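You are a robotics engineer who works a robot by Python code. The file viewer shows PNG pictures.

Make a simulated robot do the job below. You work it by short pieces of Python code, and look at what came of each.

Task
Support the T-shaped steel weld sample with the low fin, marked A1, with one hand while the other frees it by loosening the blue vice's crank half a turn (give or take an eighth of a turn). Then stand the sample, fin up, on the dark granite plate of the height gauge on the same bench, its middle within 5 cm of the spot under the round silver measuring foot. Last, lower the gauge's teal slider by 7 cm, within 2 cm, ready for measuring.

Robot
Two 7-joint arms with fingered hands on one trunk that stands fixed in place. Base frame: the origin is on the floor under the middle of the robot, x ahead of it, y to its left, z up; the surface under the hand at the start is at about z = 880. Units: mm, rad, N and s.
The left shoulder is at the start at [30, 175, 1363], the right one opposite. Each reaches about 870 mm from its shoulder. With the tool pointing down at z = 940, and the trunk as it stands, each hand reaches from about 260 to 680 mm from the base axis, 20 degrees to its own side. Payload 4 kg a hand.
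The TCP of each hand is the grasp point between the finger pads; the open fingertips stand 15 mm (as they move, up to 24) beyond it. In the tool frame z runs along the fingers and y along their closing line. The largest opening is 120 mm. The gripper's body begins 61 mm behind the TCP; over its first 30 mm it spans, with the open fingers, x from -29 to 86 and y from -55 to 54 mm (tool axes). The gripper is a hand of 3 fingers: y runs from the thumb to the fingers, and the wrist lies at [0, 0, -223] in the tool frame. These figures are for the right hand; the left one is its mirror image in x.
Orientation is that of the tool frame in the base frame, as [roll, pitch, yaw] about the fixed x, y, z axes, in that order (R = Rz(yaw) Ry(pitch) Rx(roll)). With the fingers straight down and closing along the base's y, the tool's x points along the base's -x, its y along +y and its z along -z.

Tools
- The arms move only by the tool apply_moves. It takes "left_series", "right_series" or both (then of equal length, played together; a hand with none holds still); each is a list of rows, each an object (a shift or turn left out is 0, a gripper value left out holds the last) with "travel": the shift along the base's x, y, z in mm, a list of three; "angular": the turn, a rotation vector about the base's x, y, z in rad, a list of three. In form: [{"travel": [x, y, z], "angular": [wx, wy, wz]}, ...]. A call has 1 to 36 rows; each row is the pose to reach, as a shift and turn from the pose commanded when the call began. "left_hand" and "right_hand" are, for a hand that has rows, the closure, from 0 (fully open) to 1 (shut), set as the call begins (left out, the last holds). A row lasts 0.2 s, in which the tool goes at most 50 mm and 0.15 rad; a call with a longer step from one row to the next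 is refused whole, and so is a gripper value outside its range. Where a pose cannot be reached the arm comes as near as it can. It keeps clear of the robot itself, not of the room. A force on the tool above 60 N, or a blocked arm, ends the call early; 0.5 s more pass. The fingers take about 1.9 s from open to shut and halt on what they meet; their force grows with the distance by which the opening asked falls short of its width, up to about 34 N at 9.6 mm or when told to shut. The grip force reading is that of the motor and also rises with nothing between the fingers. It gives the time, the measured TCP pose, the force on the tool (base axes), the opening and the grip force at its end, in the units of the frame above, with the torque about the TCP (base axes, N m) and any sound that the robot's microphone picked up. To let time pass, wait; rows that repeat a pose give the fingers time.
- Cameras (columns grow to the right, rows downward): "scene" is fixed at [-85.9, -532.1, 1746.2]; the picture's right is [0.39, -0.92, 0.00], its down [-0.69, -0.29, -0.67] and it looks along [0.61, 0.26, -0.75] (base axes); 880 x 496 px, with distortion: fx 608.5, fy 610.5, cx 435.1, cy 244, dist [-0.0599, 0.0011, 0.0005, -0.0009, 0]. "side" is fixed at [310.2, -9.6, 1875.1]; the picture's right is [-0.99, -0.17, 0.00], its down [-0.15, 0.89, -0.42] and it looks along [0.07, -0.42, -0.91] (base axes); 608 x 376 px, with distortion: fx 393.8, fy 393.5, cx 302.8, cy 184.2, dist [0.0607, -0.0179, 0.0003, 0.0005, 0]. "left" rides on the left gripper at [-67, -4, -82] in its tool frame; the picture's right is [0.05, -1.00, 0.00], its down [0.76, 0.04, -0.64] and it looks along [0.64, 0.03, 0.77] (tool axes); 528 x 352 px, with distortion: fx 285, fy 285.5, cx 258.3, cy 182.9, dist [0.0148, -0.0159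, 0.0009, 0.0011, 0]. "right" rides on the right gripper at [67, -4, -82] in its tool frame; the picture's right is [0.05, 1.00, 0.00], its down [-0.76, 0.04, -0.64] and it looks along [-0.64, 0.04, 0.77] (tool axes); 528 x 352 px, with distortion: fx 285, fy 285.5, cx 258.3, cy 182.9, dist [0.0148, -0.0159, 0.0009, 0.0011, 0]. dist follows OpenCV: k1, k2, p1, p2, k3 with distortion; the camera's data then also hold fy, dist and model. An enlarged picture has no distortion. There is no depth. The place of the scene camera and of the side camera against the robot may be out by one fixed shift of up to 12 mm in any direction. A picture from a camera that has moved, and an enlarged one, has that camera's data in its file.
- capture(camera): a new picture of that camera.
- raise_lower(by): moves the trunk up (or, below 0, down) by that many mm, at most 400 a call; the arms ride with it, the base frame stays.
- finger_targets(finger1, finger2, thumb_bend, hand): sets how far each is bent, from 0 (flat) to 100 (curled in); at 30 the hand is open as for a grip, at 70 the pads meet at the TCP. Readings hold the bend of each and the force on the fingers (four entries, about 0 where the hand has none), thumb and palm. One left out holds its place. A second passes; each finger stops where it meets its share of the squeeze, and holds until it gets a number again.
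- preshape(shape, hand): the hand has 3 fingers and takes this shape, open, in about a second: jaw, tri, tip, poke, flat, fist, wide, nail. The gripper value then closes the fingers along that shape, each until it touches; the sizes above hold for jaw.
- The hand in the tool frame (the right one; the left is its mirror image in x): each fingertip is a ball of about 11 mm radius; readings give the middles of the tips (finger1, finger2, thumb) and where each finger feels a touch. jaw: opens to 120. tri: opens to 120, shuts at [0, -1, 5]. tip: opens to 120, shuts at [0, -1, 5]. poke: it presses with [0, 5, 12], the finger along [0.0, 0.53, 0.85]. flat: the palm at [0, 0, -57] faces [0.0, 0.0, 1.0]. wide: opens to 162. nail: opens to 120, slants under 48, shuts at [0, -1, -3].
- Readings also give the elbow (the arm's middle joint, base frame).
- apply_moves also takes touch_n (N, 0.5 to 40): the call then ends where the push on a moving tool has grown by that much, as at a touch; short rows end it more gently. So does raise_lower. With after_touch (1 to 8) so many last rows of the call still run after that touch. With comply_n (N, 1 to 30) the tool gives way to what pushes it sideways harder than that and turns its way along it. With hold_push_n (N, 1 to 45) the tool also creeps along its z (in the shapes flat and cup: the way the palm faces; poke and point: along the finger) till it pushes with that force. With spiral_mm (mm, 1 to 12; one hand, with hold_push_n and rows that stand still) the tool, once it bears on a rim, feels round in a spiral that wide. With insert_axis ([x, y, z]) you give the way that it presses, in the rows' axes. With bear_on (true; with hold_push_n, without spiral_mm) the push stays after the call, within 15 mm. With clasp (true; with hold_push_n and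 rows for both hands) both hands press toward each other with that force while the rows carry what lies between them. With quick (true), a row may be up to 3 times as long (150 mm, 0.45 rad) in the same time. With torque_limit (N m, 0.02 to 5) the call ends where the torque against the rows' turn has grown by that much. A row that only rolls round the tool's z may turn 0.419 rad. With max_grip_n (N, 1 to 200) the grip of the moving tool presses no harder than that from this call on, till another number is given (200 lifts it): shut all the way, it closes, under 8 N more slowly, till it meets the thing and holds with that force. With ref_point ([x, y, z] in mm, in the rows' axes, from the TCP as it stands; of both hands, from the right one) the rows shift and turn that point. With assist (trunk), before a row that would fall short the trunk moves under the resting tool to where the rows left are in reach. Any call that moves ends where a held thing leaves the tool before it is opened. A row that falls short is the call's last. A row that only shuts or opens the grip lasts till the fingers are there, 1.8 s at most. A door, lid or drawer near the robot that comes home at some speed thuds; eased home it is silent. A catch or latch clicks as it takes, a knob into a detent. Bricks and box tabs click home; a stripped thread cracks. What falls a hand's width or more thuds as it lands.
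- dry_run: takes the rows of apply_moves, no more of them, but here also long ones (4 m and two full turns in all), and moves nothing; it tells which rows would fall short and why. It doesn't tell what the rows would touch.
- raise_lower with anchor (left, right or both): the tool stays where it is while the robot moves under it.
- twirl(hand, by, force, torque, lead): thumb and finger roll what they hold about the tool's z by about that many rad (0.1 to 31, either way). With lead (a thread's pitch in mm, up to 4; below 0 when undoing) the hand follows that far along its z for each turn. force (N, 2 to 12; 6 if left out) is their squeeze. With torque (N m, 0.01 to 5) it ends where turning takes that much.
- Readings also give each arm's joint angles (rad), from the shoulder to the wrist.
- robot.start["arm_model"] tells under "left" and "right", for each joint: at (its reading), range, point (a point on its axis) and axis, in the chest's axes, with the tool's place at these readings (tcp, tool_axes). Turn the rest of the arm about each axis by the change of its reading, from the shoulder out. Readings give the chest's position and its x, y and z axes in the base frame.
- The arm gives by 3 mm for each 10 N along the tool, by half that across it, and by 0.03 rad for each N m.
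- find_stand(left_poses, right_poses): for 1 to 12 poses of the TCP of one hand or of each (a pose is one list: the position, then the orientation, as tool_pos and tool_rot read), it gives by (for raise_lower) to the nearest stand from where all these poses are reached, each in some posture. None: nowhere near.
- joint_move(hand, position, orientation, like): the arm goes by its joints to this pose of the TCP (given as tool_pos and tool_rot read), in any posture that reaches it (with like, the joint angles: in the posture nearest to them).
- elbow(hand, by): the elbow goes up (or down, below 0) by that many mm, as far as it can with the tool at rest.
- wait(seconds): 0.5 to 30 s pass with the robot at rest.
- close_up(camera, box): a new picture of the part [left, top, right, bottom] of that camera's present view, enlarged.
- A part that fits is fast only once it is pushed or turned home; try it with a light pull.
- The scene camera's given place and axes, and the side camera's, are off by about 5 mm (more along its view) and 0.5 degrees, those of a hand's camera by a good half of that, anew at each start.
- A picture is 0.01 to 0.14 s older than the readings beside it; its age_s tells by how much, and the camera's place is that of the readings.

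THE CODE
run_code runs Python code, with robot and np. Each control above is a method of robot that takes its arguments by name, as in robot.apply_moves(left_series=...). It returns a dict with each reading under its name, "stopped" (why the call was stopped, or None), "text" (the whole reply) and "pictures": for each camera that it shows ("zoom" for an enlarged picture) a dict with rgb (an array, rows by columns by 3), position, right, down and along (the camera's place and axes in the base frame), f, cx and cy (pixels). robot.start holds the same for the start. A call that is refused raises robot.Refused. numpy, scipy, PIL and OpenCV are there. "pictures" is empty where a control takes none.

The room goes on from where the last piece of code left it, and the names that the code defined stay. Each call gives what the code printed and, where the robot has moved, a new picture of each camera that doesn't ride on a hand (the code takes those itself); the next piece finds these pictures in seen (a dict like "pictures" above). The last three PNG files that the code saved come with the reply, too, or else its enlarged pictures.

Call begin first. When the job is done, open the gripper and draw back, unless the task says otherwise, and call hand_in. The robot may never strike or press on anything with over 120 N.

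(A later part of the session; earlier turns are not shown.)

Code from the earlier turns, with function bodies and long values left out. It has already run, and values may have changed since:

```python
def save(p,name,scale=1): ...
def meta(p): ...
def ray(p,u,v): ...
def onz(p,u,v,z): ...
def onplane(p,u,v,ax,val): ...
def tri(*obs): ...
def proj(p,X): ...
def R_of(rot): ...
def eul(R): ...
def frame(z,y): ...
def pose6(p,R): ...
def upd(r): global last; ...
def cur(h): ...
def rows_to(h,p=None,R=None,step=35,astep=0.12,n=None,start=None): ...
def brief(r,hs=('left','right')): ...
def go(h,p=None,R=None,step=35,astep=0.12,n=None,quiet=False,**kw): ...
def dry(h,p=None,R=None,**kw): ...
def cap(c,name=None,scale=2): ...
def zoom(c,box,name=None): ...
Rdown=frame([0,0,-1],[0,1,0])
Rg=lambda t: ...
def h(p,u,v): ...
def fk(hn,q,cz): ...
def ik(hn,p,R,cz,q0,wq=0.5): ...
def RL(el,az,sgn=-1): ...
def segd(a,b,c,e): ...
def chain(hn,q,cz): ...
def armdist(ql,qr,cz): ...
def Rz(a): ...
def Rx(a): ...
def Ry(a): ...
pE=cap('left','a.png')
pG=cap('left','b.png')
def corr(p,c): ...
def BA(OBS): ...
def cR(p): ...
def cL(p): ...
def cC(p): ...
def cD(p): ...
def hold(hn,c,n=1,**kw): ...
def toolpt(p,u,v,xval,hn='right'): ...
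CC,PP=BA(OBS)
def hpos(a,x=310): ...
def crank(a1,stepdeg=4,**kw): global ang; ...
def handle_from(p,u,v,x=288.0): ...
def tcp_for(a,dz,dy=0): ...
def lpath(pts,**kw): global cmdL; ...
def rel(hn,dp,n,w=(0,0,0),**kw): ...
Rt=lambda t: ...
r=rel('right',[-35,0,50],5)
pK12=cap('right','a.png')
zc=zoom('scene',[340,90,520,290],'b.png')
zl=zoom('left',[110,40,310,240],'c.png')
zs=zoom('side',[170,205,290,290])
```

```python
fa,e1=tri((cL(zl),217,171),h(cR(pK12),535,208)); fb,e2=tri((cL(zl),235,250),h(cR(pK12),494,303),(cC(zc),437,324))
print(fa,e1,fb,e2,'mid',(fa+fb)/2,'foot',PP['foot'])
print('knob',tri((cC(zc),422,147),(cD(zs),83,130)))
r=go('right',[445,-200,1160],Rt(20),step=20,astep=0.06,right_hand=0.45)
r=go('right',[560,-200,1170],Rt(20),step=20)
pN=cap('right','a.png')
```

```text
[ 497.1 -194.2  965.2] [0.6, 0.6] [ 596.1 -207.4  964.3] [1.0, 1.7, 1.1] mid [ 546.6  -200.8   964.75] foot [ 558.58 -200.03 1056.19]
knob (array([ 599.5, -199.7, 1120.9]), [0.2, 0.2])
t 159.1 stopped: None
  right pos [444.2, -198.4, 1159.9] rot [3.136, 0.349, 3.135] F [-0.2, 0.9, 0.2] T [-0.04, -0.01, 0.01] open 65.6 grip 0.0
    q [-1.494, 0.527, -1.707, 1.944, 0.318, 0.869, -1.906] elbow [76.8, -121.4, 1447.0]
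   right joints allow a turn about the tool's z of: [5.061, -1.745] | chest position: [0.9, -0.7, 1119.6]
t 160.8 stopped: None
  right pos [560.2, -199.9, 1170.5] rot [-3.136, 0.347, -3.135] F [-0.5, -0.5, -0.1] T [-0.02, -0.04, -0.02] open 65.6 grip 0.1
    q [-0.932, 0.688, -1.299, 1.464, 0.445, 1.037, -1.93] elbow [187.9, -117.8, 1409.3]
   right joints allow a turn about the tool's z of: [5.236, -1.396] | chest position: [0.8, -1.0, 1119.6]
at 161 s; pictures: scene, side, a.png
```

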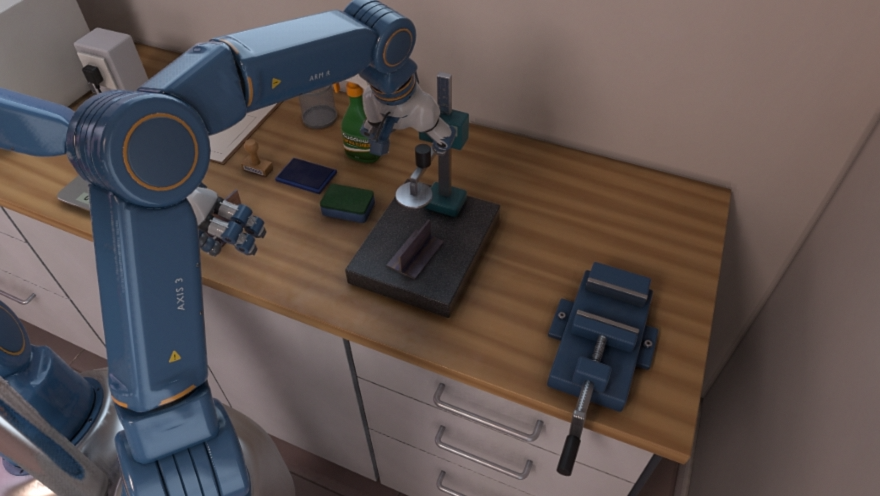

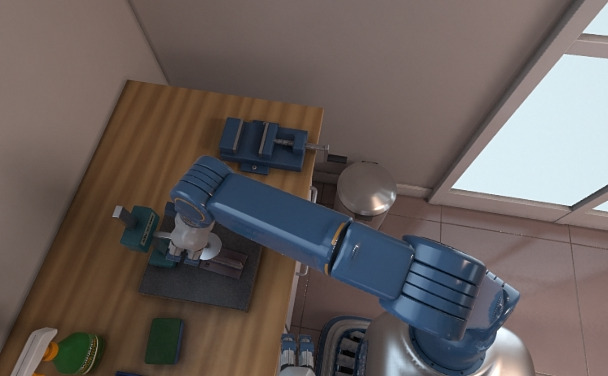

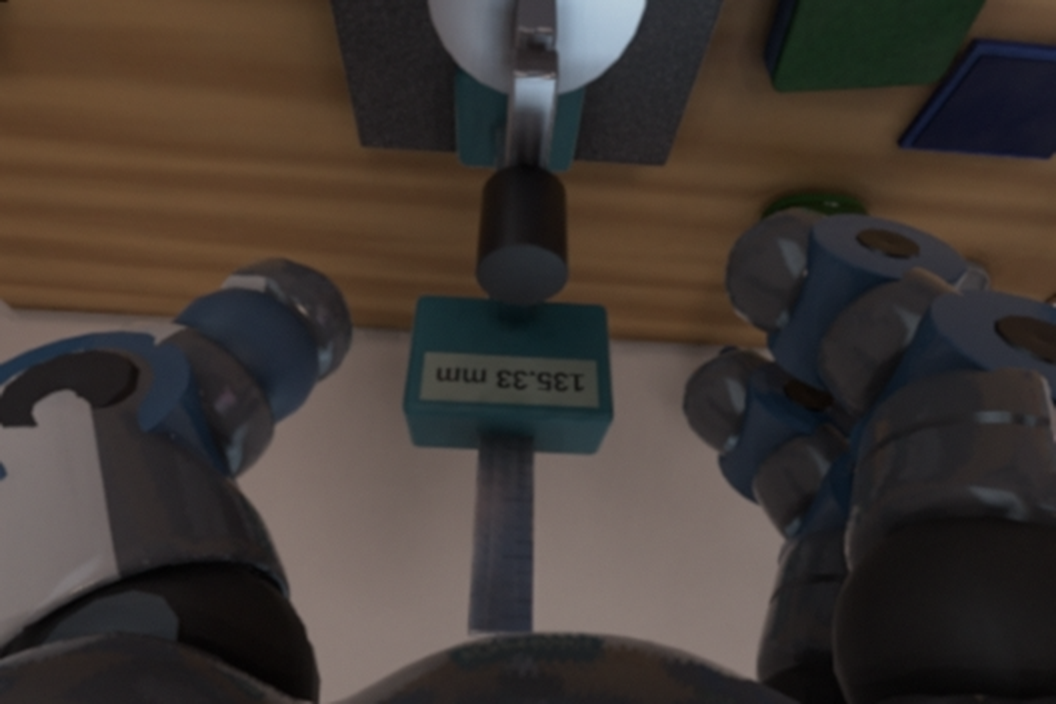

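```python
K,e=tri(h(cR(pN),522,274),(cC(zc),422,147),h(cL(pE),496,549),h(cL(pG),517,563)); print(K,e)
print('diam',np.linalg.norm(onz(*h(cR(pN),477,272),K[2])-onz(*h(cR(pN),568,275),K[2])),'bottom',onplane(*h(cR(pN),526,165),0,K[0]-13))
print('slider front top',onplane(*h(cR(pN),612,418),1,-165),onplane(*h(cR(pN),403,408),1,-235))
tg=np.array([K[0]-2,K[1],K[2]-9])
r=go('right',tg+[-6,0,30],Rt(20),step=10,touch_n=4)
r=go('right',tg,Rt(20),step=5,touch_n=4)
pN2=cap('right','a.png')
zc2=zoom('scene',[370,70,500,230],'b.png')
```

```text
[ 598.5 -199.4 1122.1] [1.3, 0.8, 1.2, 0.6]
diam 25.437312013292914 bottom [ 585.5  -198.86 1095.14]
slider front top [ 648.76 -165.   1142.18] [ 647.82 -235.   1142.  ]
t 163.0 stopped: None
  right pos [591.1, -199.8, 1142.6] rot [-3.141, 0.354, 3.138] F [-0.5, -0.2, -0.9] T [0.0, 0.04, 0.02] open 65.6 grip 0.0
    q [-0.812, 0.754, -1.211, 1.398, 0.494, 1.002, -1.936] elbow [218.7, -114.2, 1387.6]
   right joints allow a turn about the tool's z of: [5.236, -1.571] | chest position: [1.0, -0.7, 1119.6]
t 164.7 stopped: None
  right pos [596.3, -199.5, 1112.6] rot [3.135, 0.351, -3.139] F [0.0, 0.2, 0.4] T [0.02, 0.02, 0.01] open 65.6 grip 0.1
    q [-0.773, 0.784, -1.175, 1.431, 0.536, 0.942, -1.977] elbow [229.8, -114.0, 1384.8]
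   right joints allow a turn about the tool's z of: [5.236, -1.571] | chest position: [1.1, -0.9, 1119.3]
at 165 s; pictures: scene, side, a.png, b.png
```

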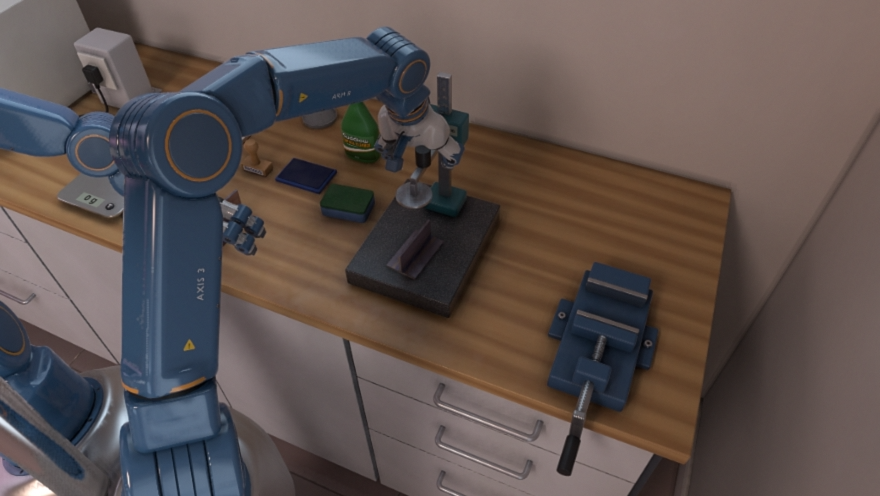

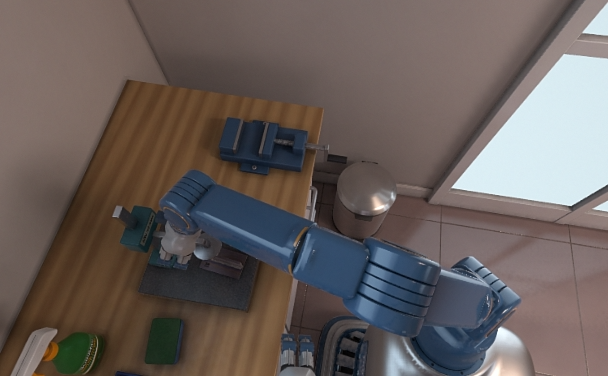

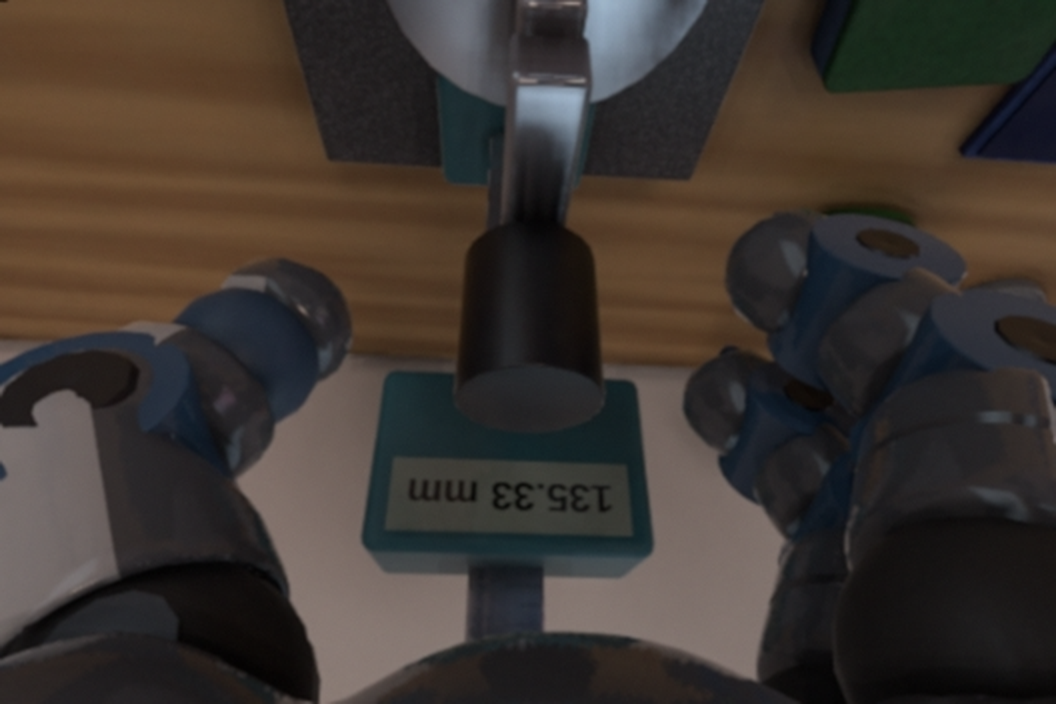

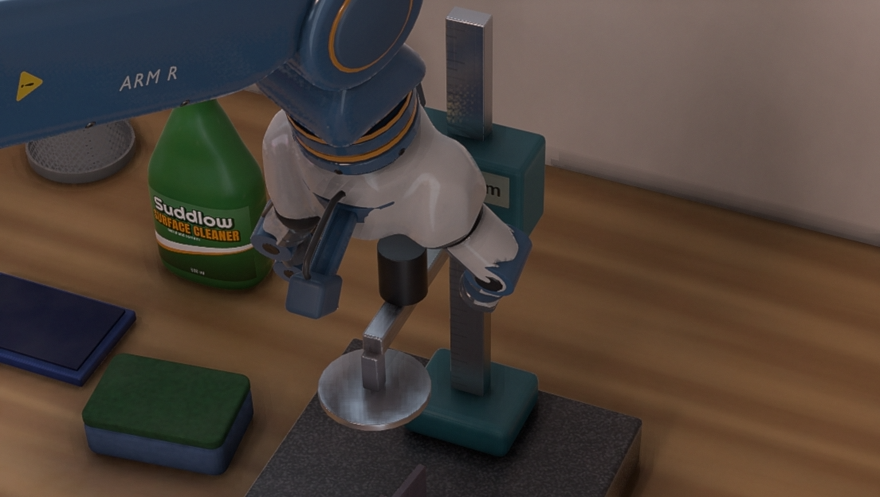

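```python
r=hold('right',1.0,n=8,max_grip_n=18); print(r.get('right_touch'),r['right_tool_pos'])
pN3=cap('right','a.png')
r=rel('right',[0,0,-20],8,touch_n=20)
pN4=cap('right','b.png')
```

```text
right c 1.0 open 17.6 grip 17.8 tips [[15.9, 15.4, 4.0], [-17.0, 11.8, 3.2], [0.8, -22.1, 2.3]] bend [72.0, 74.0, 62.0] ff [8.6, 4.8, 0.0, 0.0, 12.5, 0.1] F [2.4, -1.4, 0.0] T [0.08, 0.07, -0.05] None
[[11.8, 9.0, 7.1], [-11.1, 6.9, 0.7], [0.5, -12.9, 2.1]] [596.9, -199.9, 1111.7]
t 170.5 stopped: None
  right pos [596.7, -199.7, 1092.4] rot [3.131, 0.354, -3.141] F [3.1, -1.3, 1.9] T [0.11, 0.08, -0.06] open 17.0 grip 17.9
    q [-0.754, 0.791, -1.145, 1.468, 0.55, 0.892, -1.993] elbow [232.3, -114.5, 1376.7]
   right joints allow a turn about the tool's z of: [5.236, -1.745] | chest position: [1.2, -0.9, 1119.3]
    ff [11.8, 6.0, 0.1, 0.0, 14.9, 0.0] touch [[10.5, 10.6, 8.8], [-9.9, 8.3, 1.4], [1.4, -12.1, 1.3]]
at 171 s; pictures: scene, side, a.png, b.png
```

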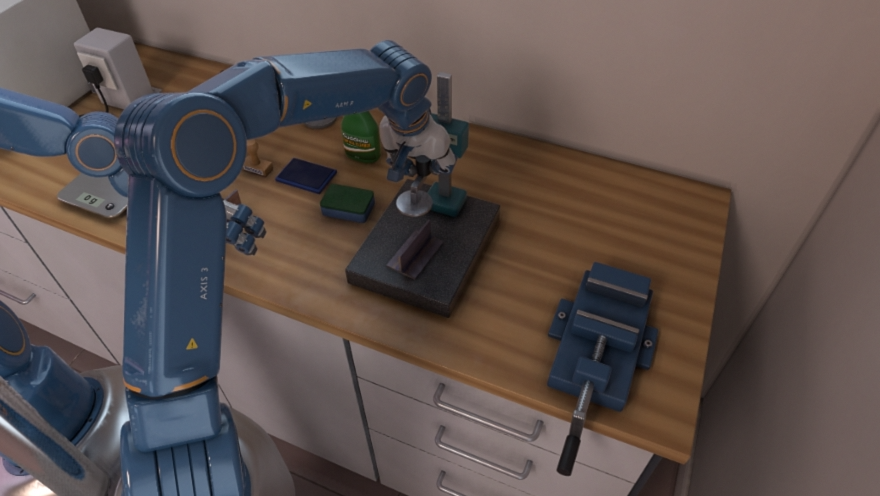

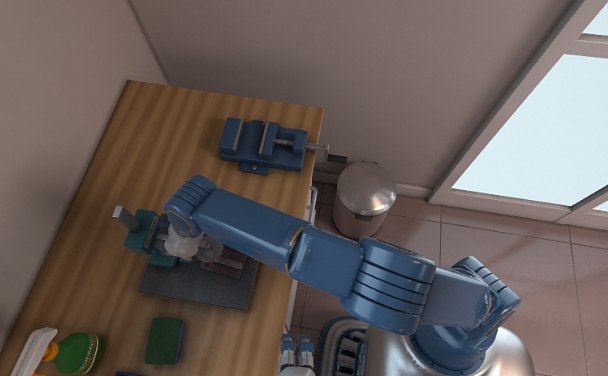

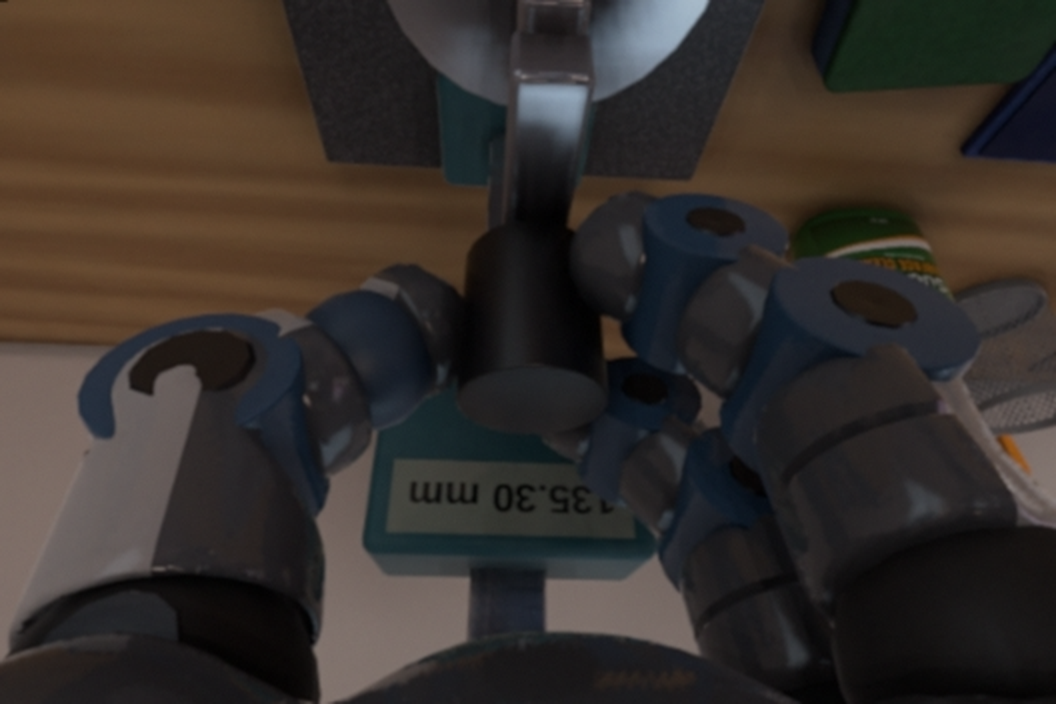

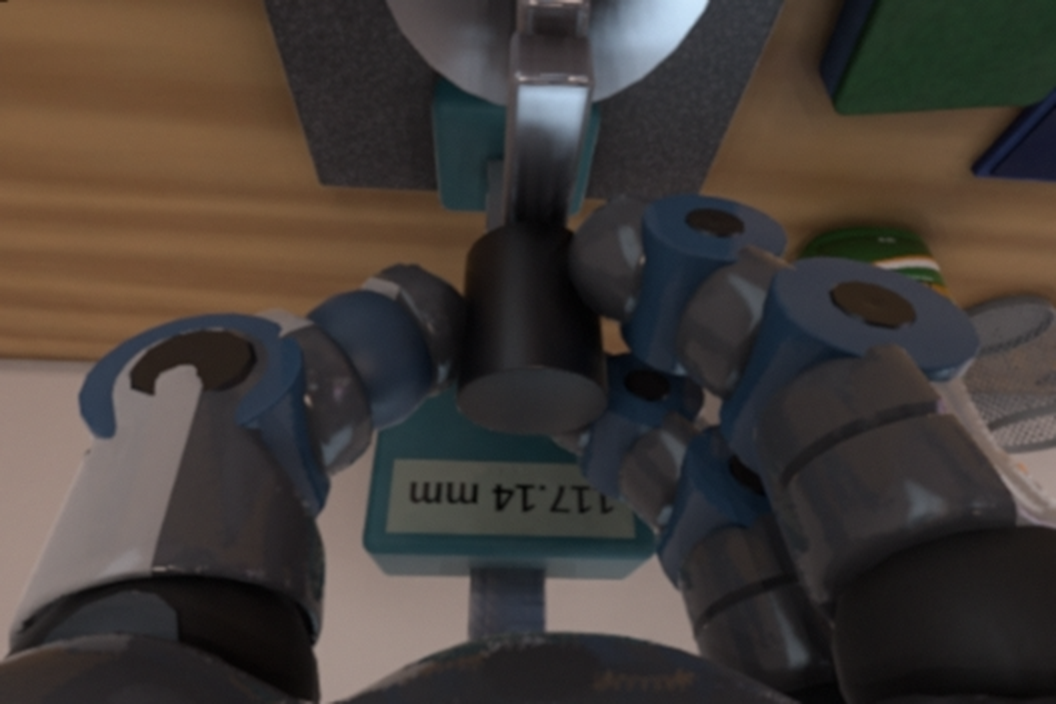

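```python
r=rel('right',[0,0,-50],17,touch_n=15)
r=upd(robot.wait(seconds=0.6)); print(r['right_mean force'],r['right_tool_pos'])
pN4=cap('right','a.png')
```

```text
t 174.3 stopped: None
  right pos [596.4, -199.6, 1042.2] rot [3.136, 0.349, -3.139] F [2.5, -1.5, 1.2] T [0.19, 0.07, -0.01] open 17.4 grip 18.5
    q [-0.714, 0.841, -1.096, 1.543, 0.616, 0.778, -2.056] elbow [245.0, -111.1, 1365.4]
   right joints allow a turn about the tool's z of: [5.236, -1.92] | chest position: [1.2, -1.0, 1119.1]
    ff [15.0, 6.2, 0.1, 0.0, 17.5, 0.1] touch [[11.3, 9.6, 9.8], [-9.9, 8.1, 2.1], [1.5, -13.5, 2.0]]
[2.43, -1.93, 1.47] [596.4, -199.6, 1042.1]
at 175 s; pictures: scene, side, a.png
```

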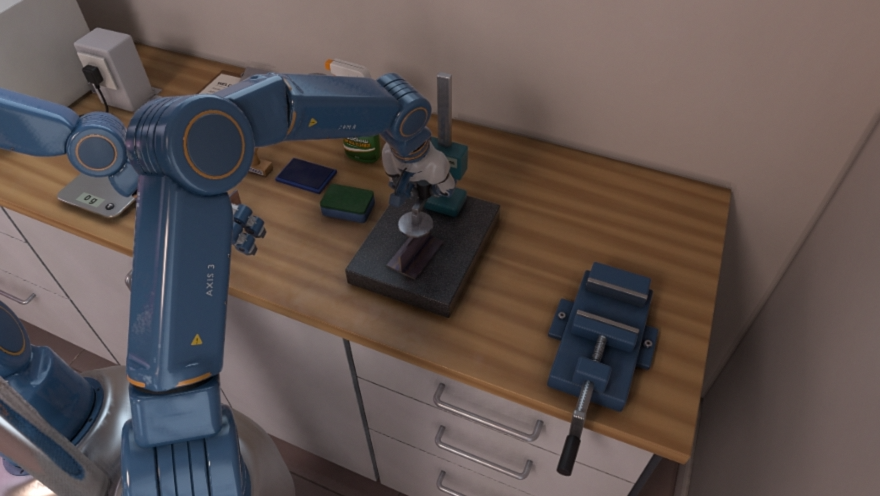

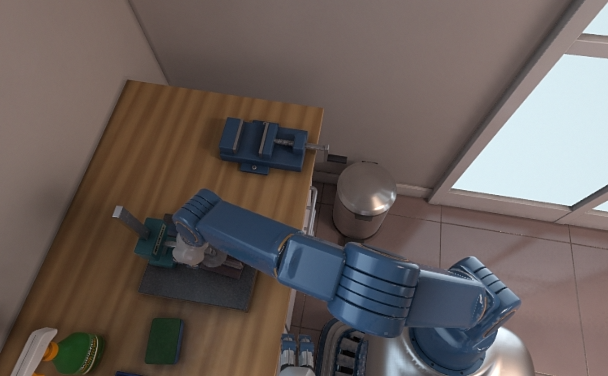

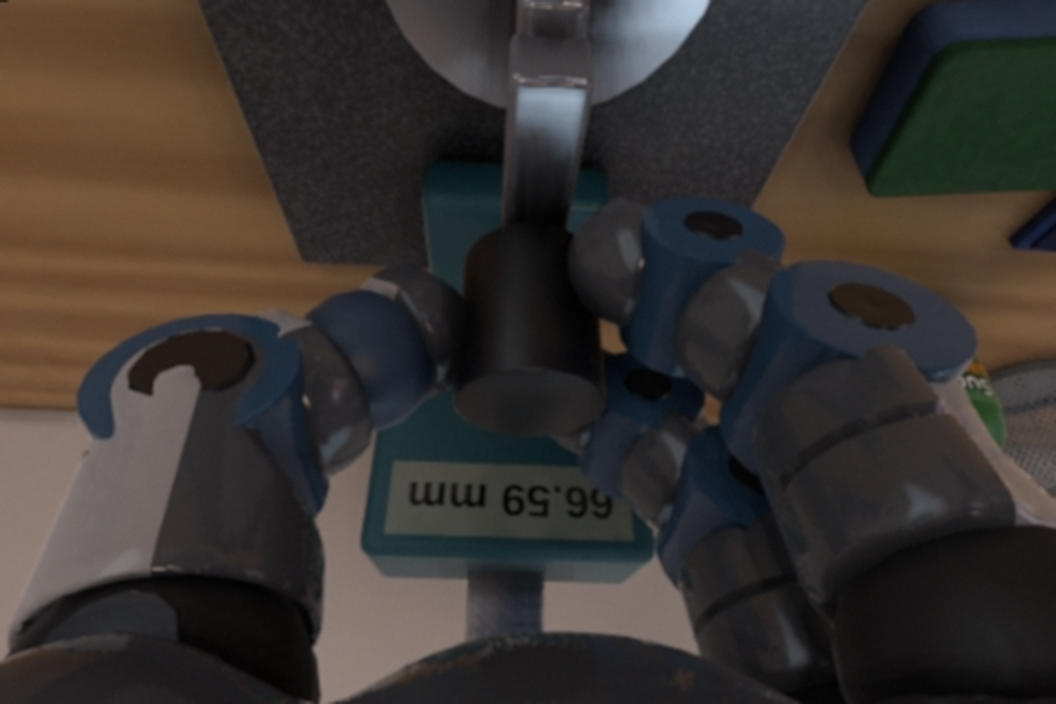

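```python
r=hold('right',0.4,n=7)
r=rel('right',[-20,0,60],8,touch_n=5)
r=go('right',[470,-330,1180],Rt(10),step=20,right_hand=0.0)
r=go('right',[430,-420,1200],Rdown,step=20)
r=upd(robot.wait(seconds=5)); brief(r)
zc=zoom('scene',[340,60,520,320],'a.png')
zl=zoom('left',[110,40,310,290],'b.png')
zv=zoom('scene',[520,250,690,490],'c.png')
```

```text
right c 0.4 open 71.9 grip 0.1 tips [[15.1, 45.7, 4.8], [-15.1, 45.5, 5.4], [-0.1, -49.1, 2.7]] bend [46.0, 46.0, 46.0] ff [0.0, 0.0, 0.1, 0.1, 0.1, 0.0] F [0.5, -0.1, 0.0] T [0.01, -0.01, -0.01] None
t 180.7 stopped: None
  right pos [576.8, -198.8, 1101.8] rot [3.14, 0.347, -3.138] F [-0.1, 0.1, -0.5] T [0.0, -0.04, -0.01] open 71.9 grip 0.0
    q [-0.836, 0.759, -1.21, 1.546, 0.539, 0.883, -2.004] elbow [217.1, -109.6, 1388.5]
   right joints allow a turn about the tool's z of: [5.411, -1.571] | chest position: [0.7, -0.3, 1120.2]
    ff [0.0, 0.1, 0.0, 0.0, 0.1, 0.0] touch None
t 183.3 stopped: None
  right pos [470.7, -330.0, 1180.9] rot [3.141, 0.173, -3.141] F [0.2, -0.7, -0.3] T [-0.02, -0.01, -0.01] open 119.6 grip 0.2
    q [-0.871, 0.496, -1.447, 1.517, 0.288, 1.227, -2.131] elbow [160.8, -177.7, 1427.1]
   right joints allow a turn about the tool's z of: [5.76, -1.047] | chest position: [0.7, -0.3, 1119.7]
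t 185.1 stopped: None
  right pos [429.6, -420.6, 1199.3] rot [-3.137, 0.008, -3.14] F [0.7, 0.4, 0.4] T [0.02, 0.01, 0.02] open 119.2 grip 0.1
    q [-0.541, 0.504, -1.374, 1.272, 0.241, 1.497, -2.3] elbow [190.2, -219.8, 1407.1]
   right joints allow a turn about the tool's z of: [5.76, -0.873] | chest position: [0.7, 0.2, 1117.6]
t 190.1 stopped: None
  left pos [338.0, -1.1, 1078.5] rot [2.554, -0.163, 0.115] F [0.1, 0.9, -0.1] T [0.04, -0.03, -0.01] open 83.7 grip 0.1
    q [0.864, 0.257, 1.346, 2.377, -0.316, 0.443, -0.838] elbow [115.5, 329.8, 1402.1]
  right pos [429.4, -420.8, 1199.2] rot [-3.137, 0.008, -3.14] F [0.3, 0.5, -0.1] T [-0.03, -0.03, 0.02] open 119.1 grip 0.1
    q [-0.541, 0.504, -1.374, 1.274, 0.241, 1.497, -2.3] elbow [190.2, -219.8, 1407.1]
   chest position: [0.5, -0.0, 1117.6]
at 190 s; pictures: scene, side, a.png, b.png, c.png
```

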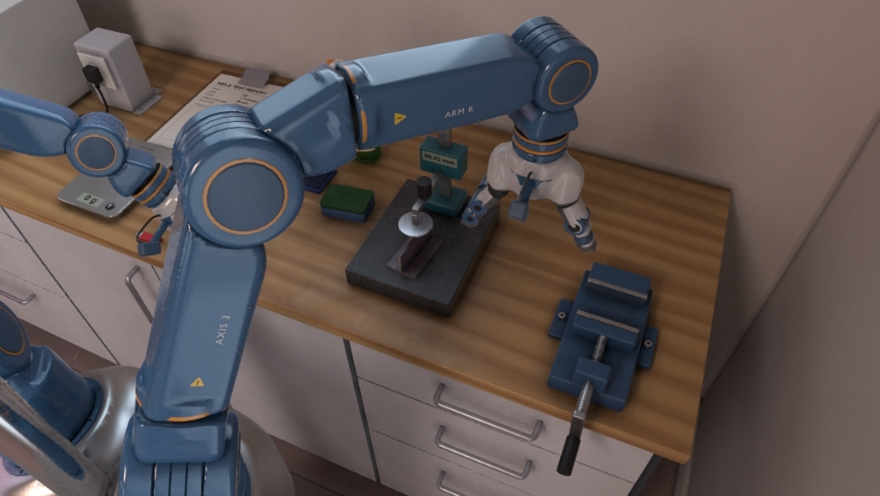

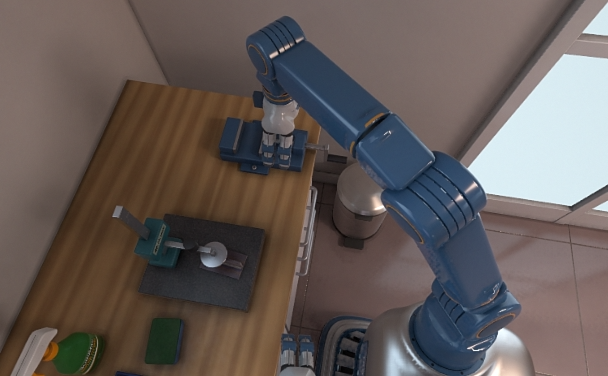

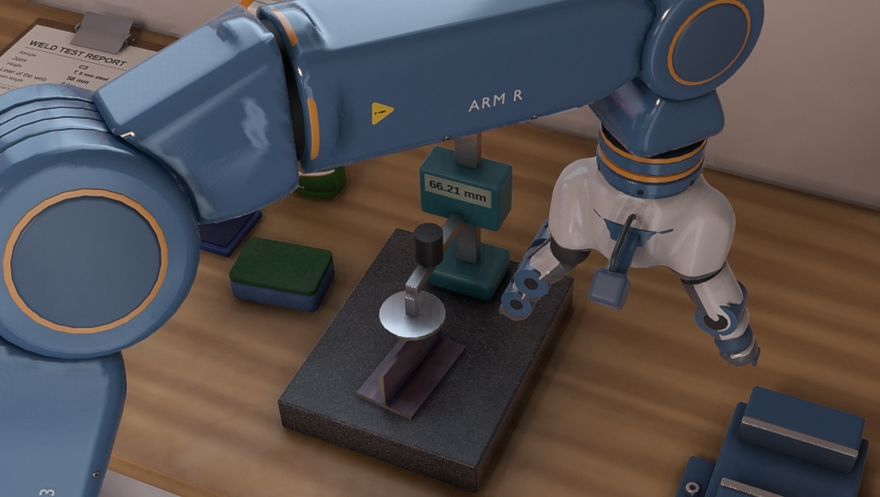

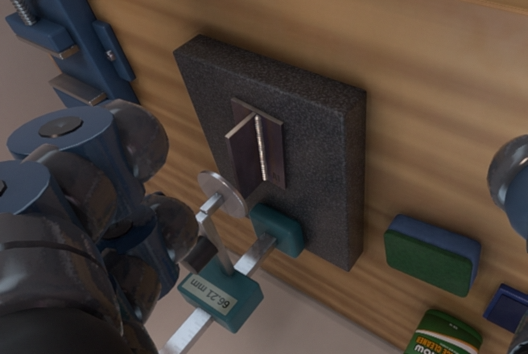

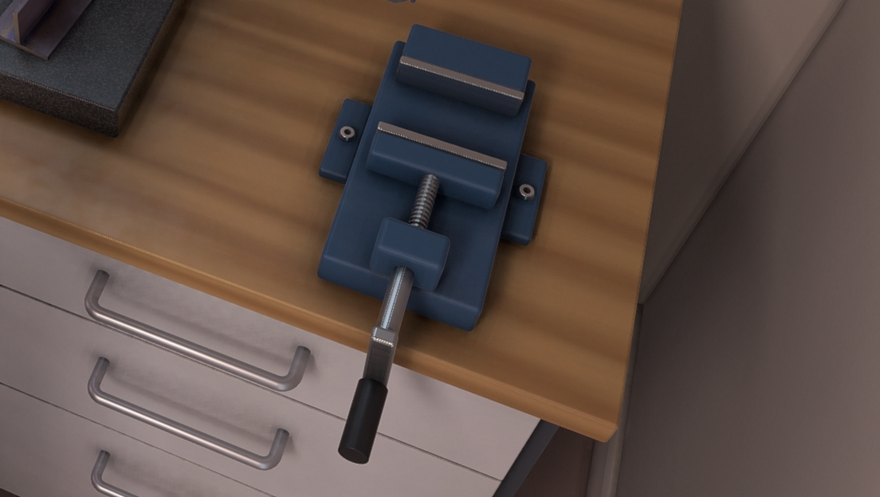

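```python
r=hold('left',0.0,n=3)
r=upd(robot.wait(seconds=10))
zc=zoom('scene',[370,130,500,290],'a.png')
```

```text
left c 0.0 open 119.6 grip 0.1 tips [[-14.7, 70.8, 5.5], [15.1, 70.1, 4.8], [-0.3, -72.2, 3.0]] bend [30.0, 30.0, 30.0] ff [0.0, 0.1, 0.0, 0.0, 0.0, 0.0] F [0.4, -0.4, 0.4] T [0.01, -0.01, 0.0] None
at 201 s; pictures: scene, side, a.png
```

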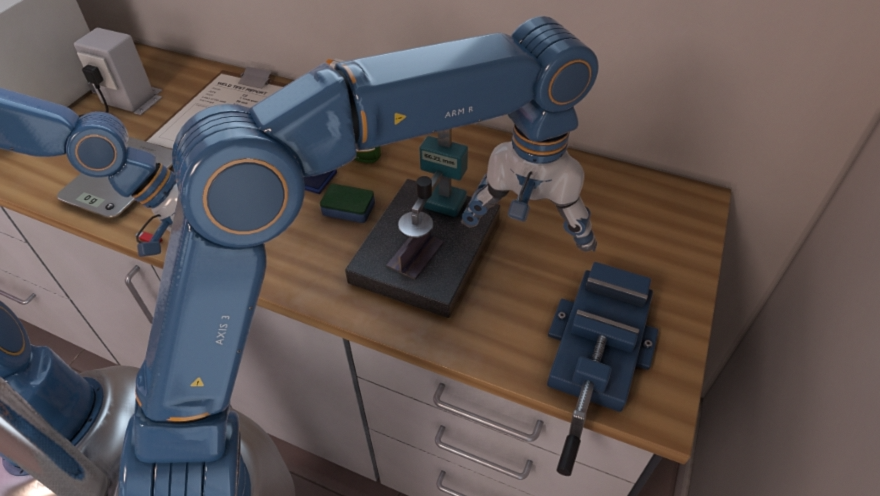

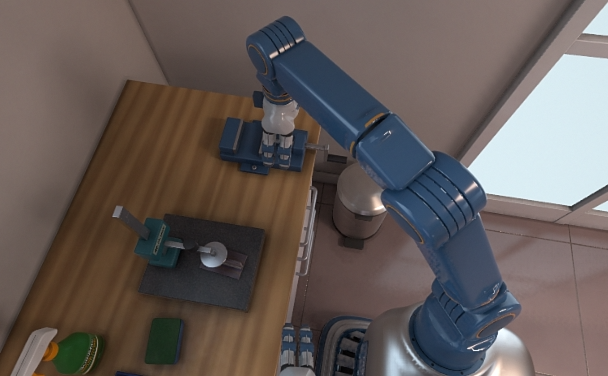

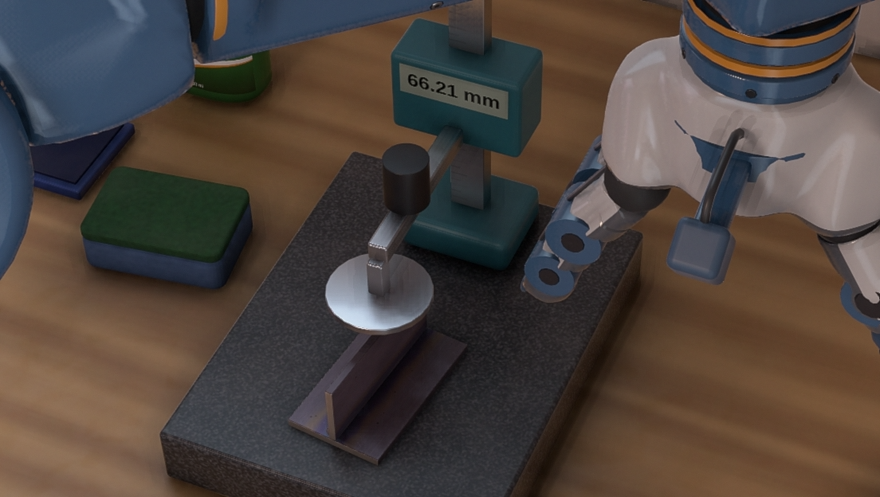

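Request:
hand_in()

```text
Handed in.
```

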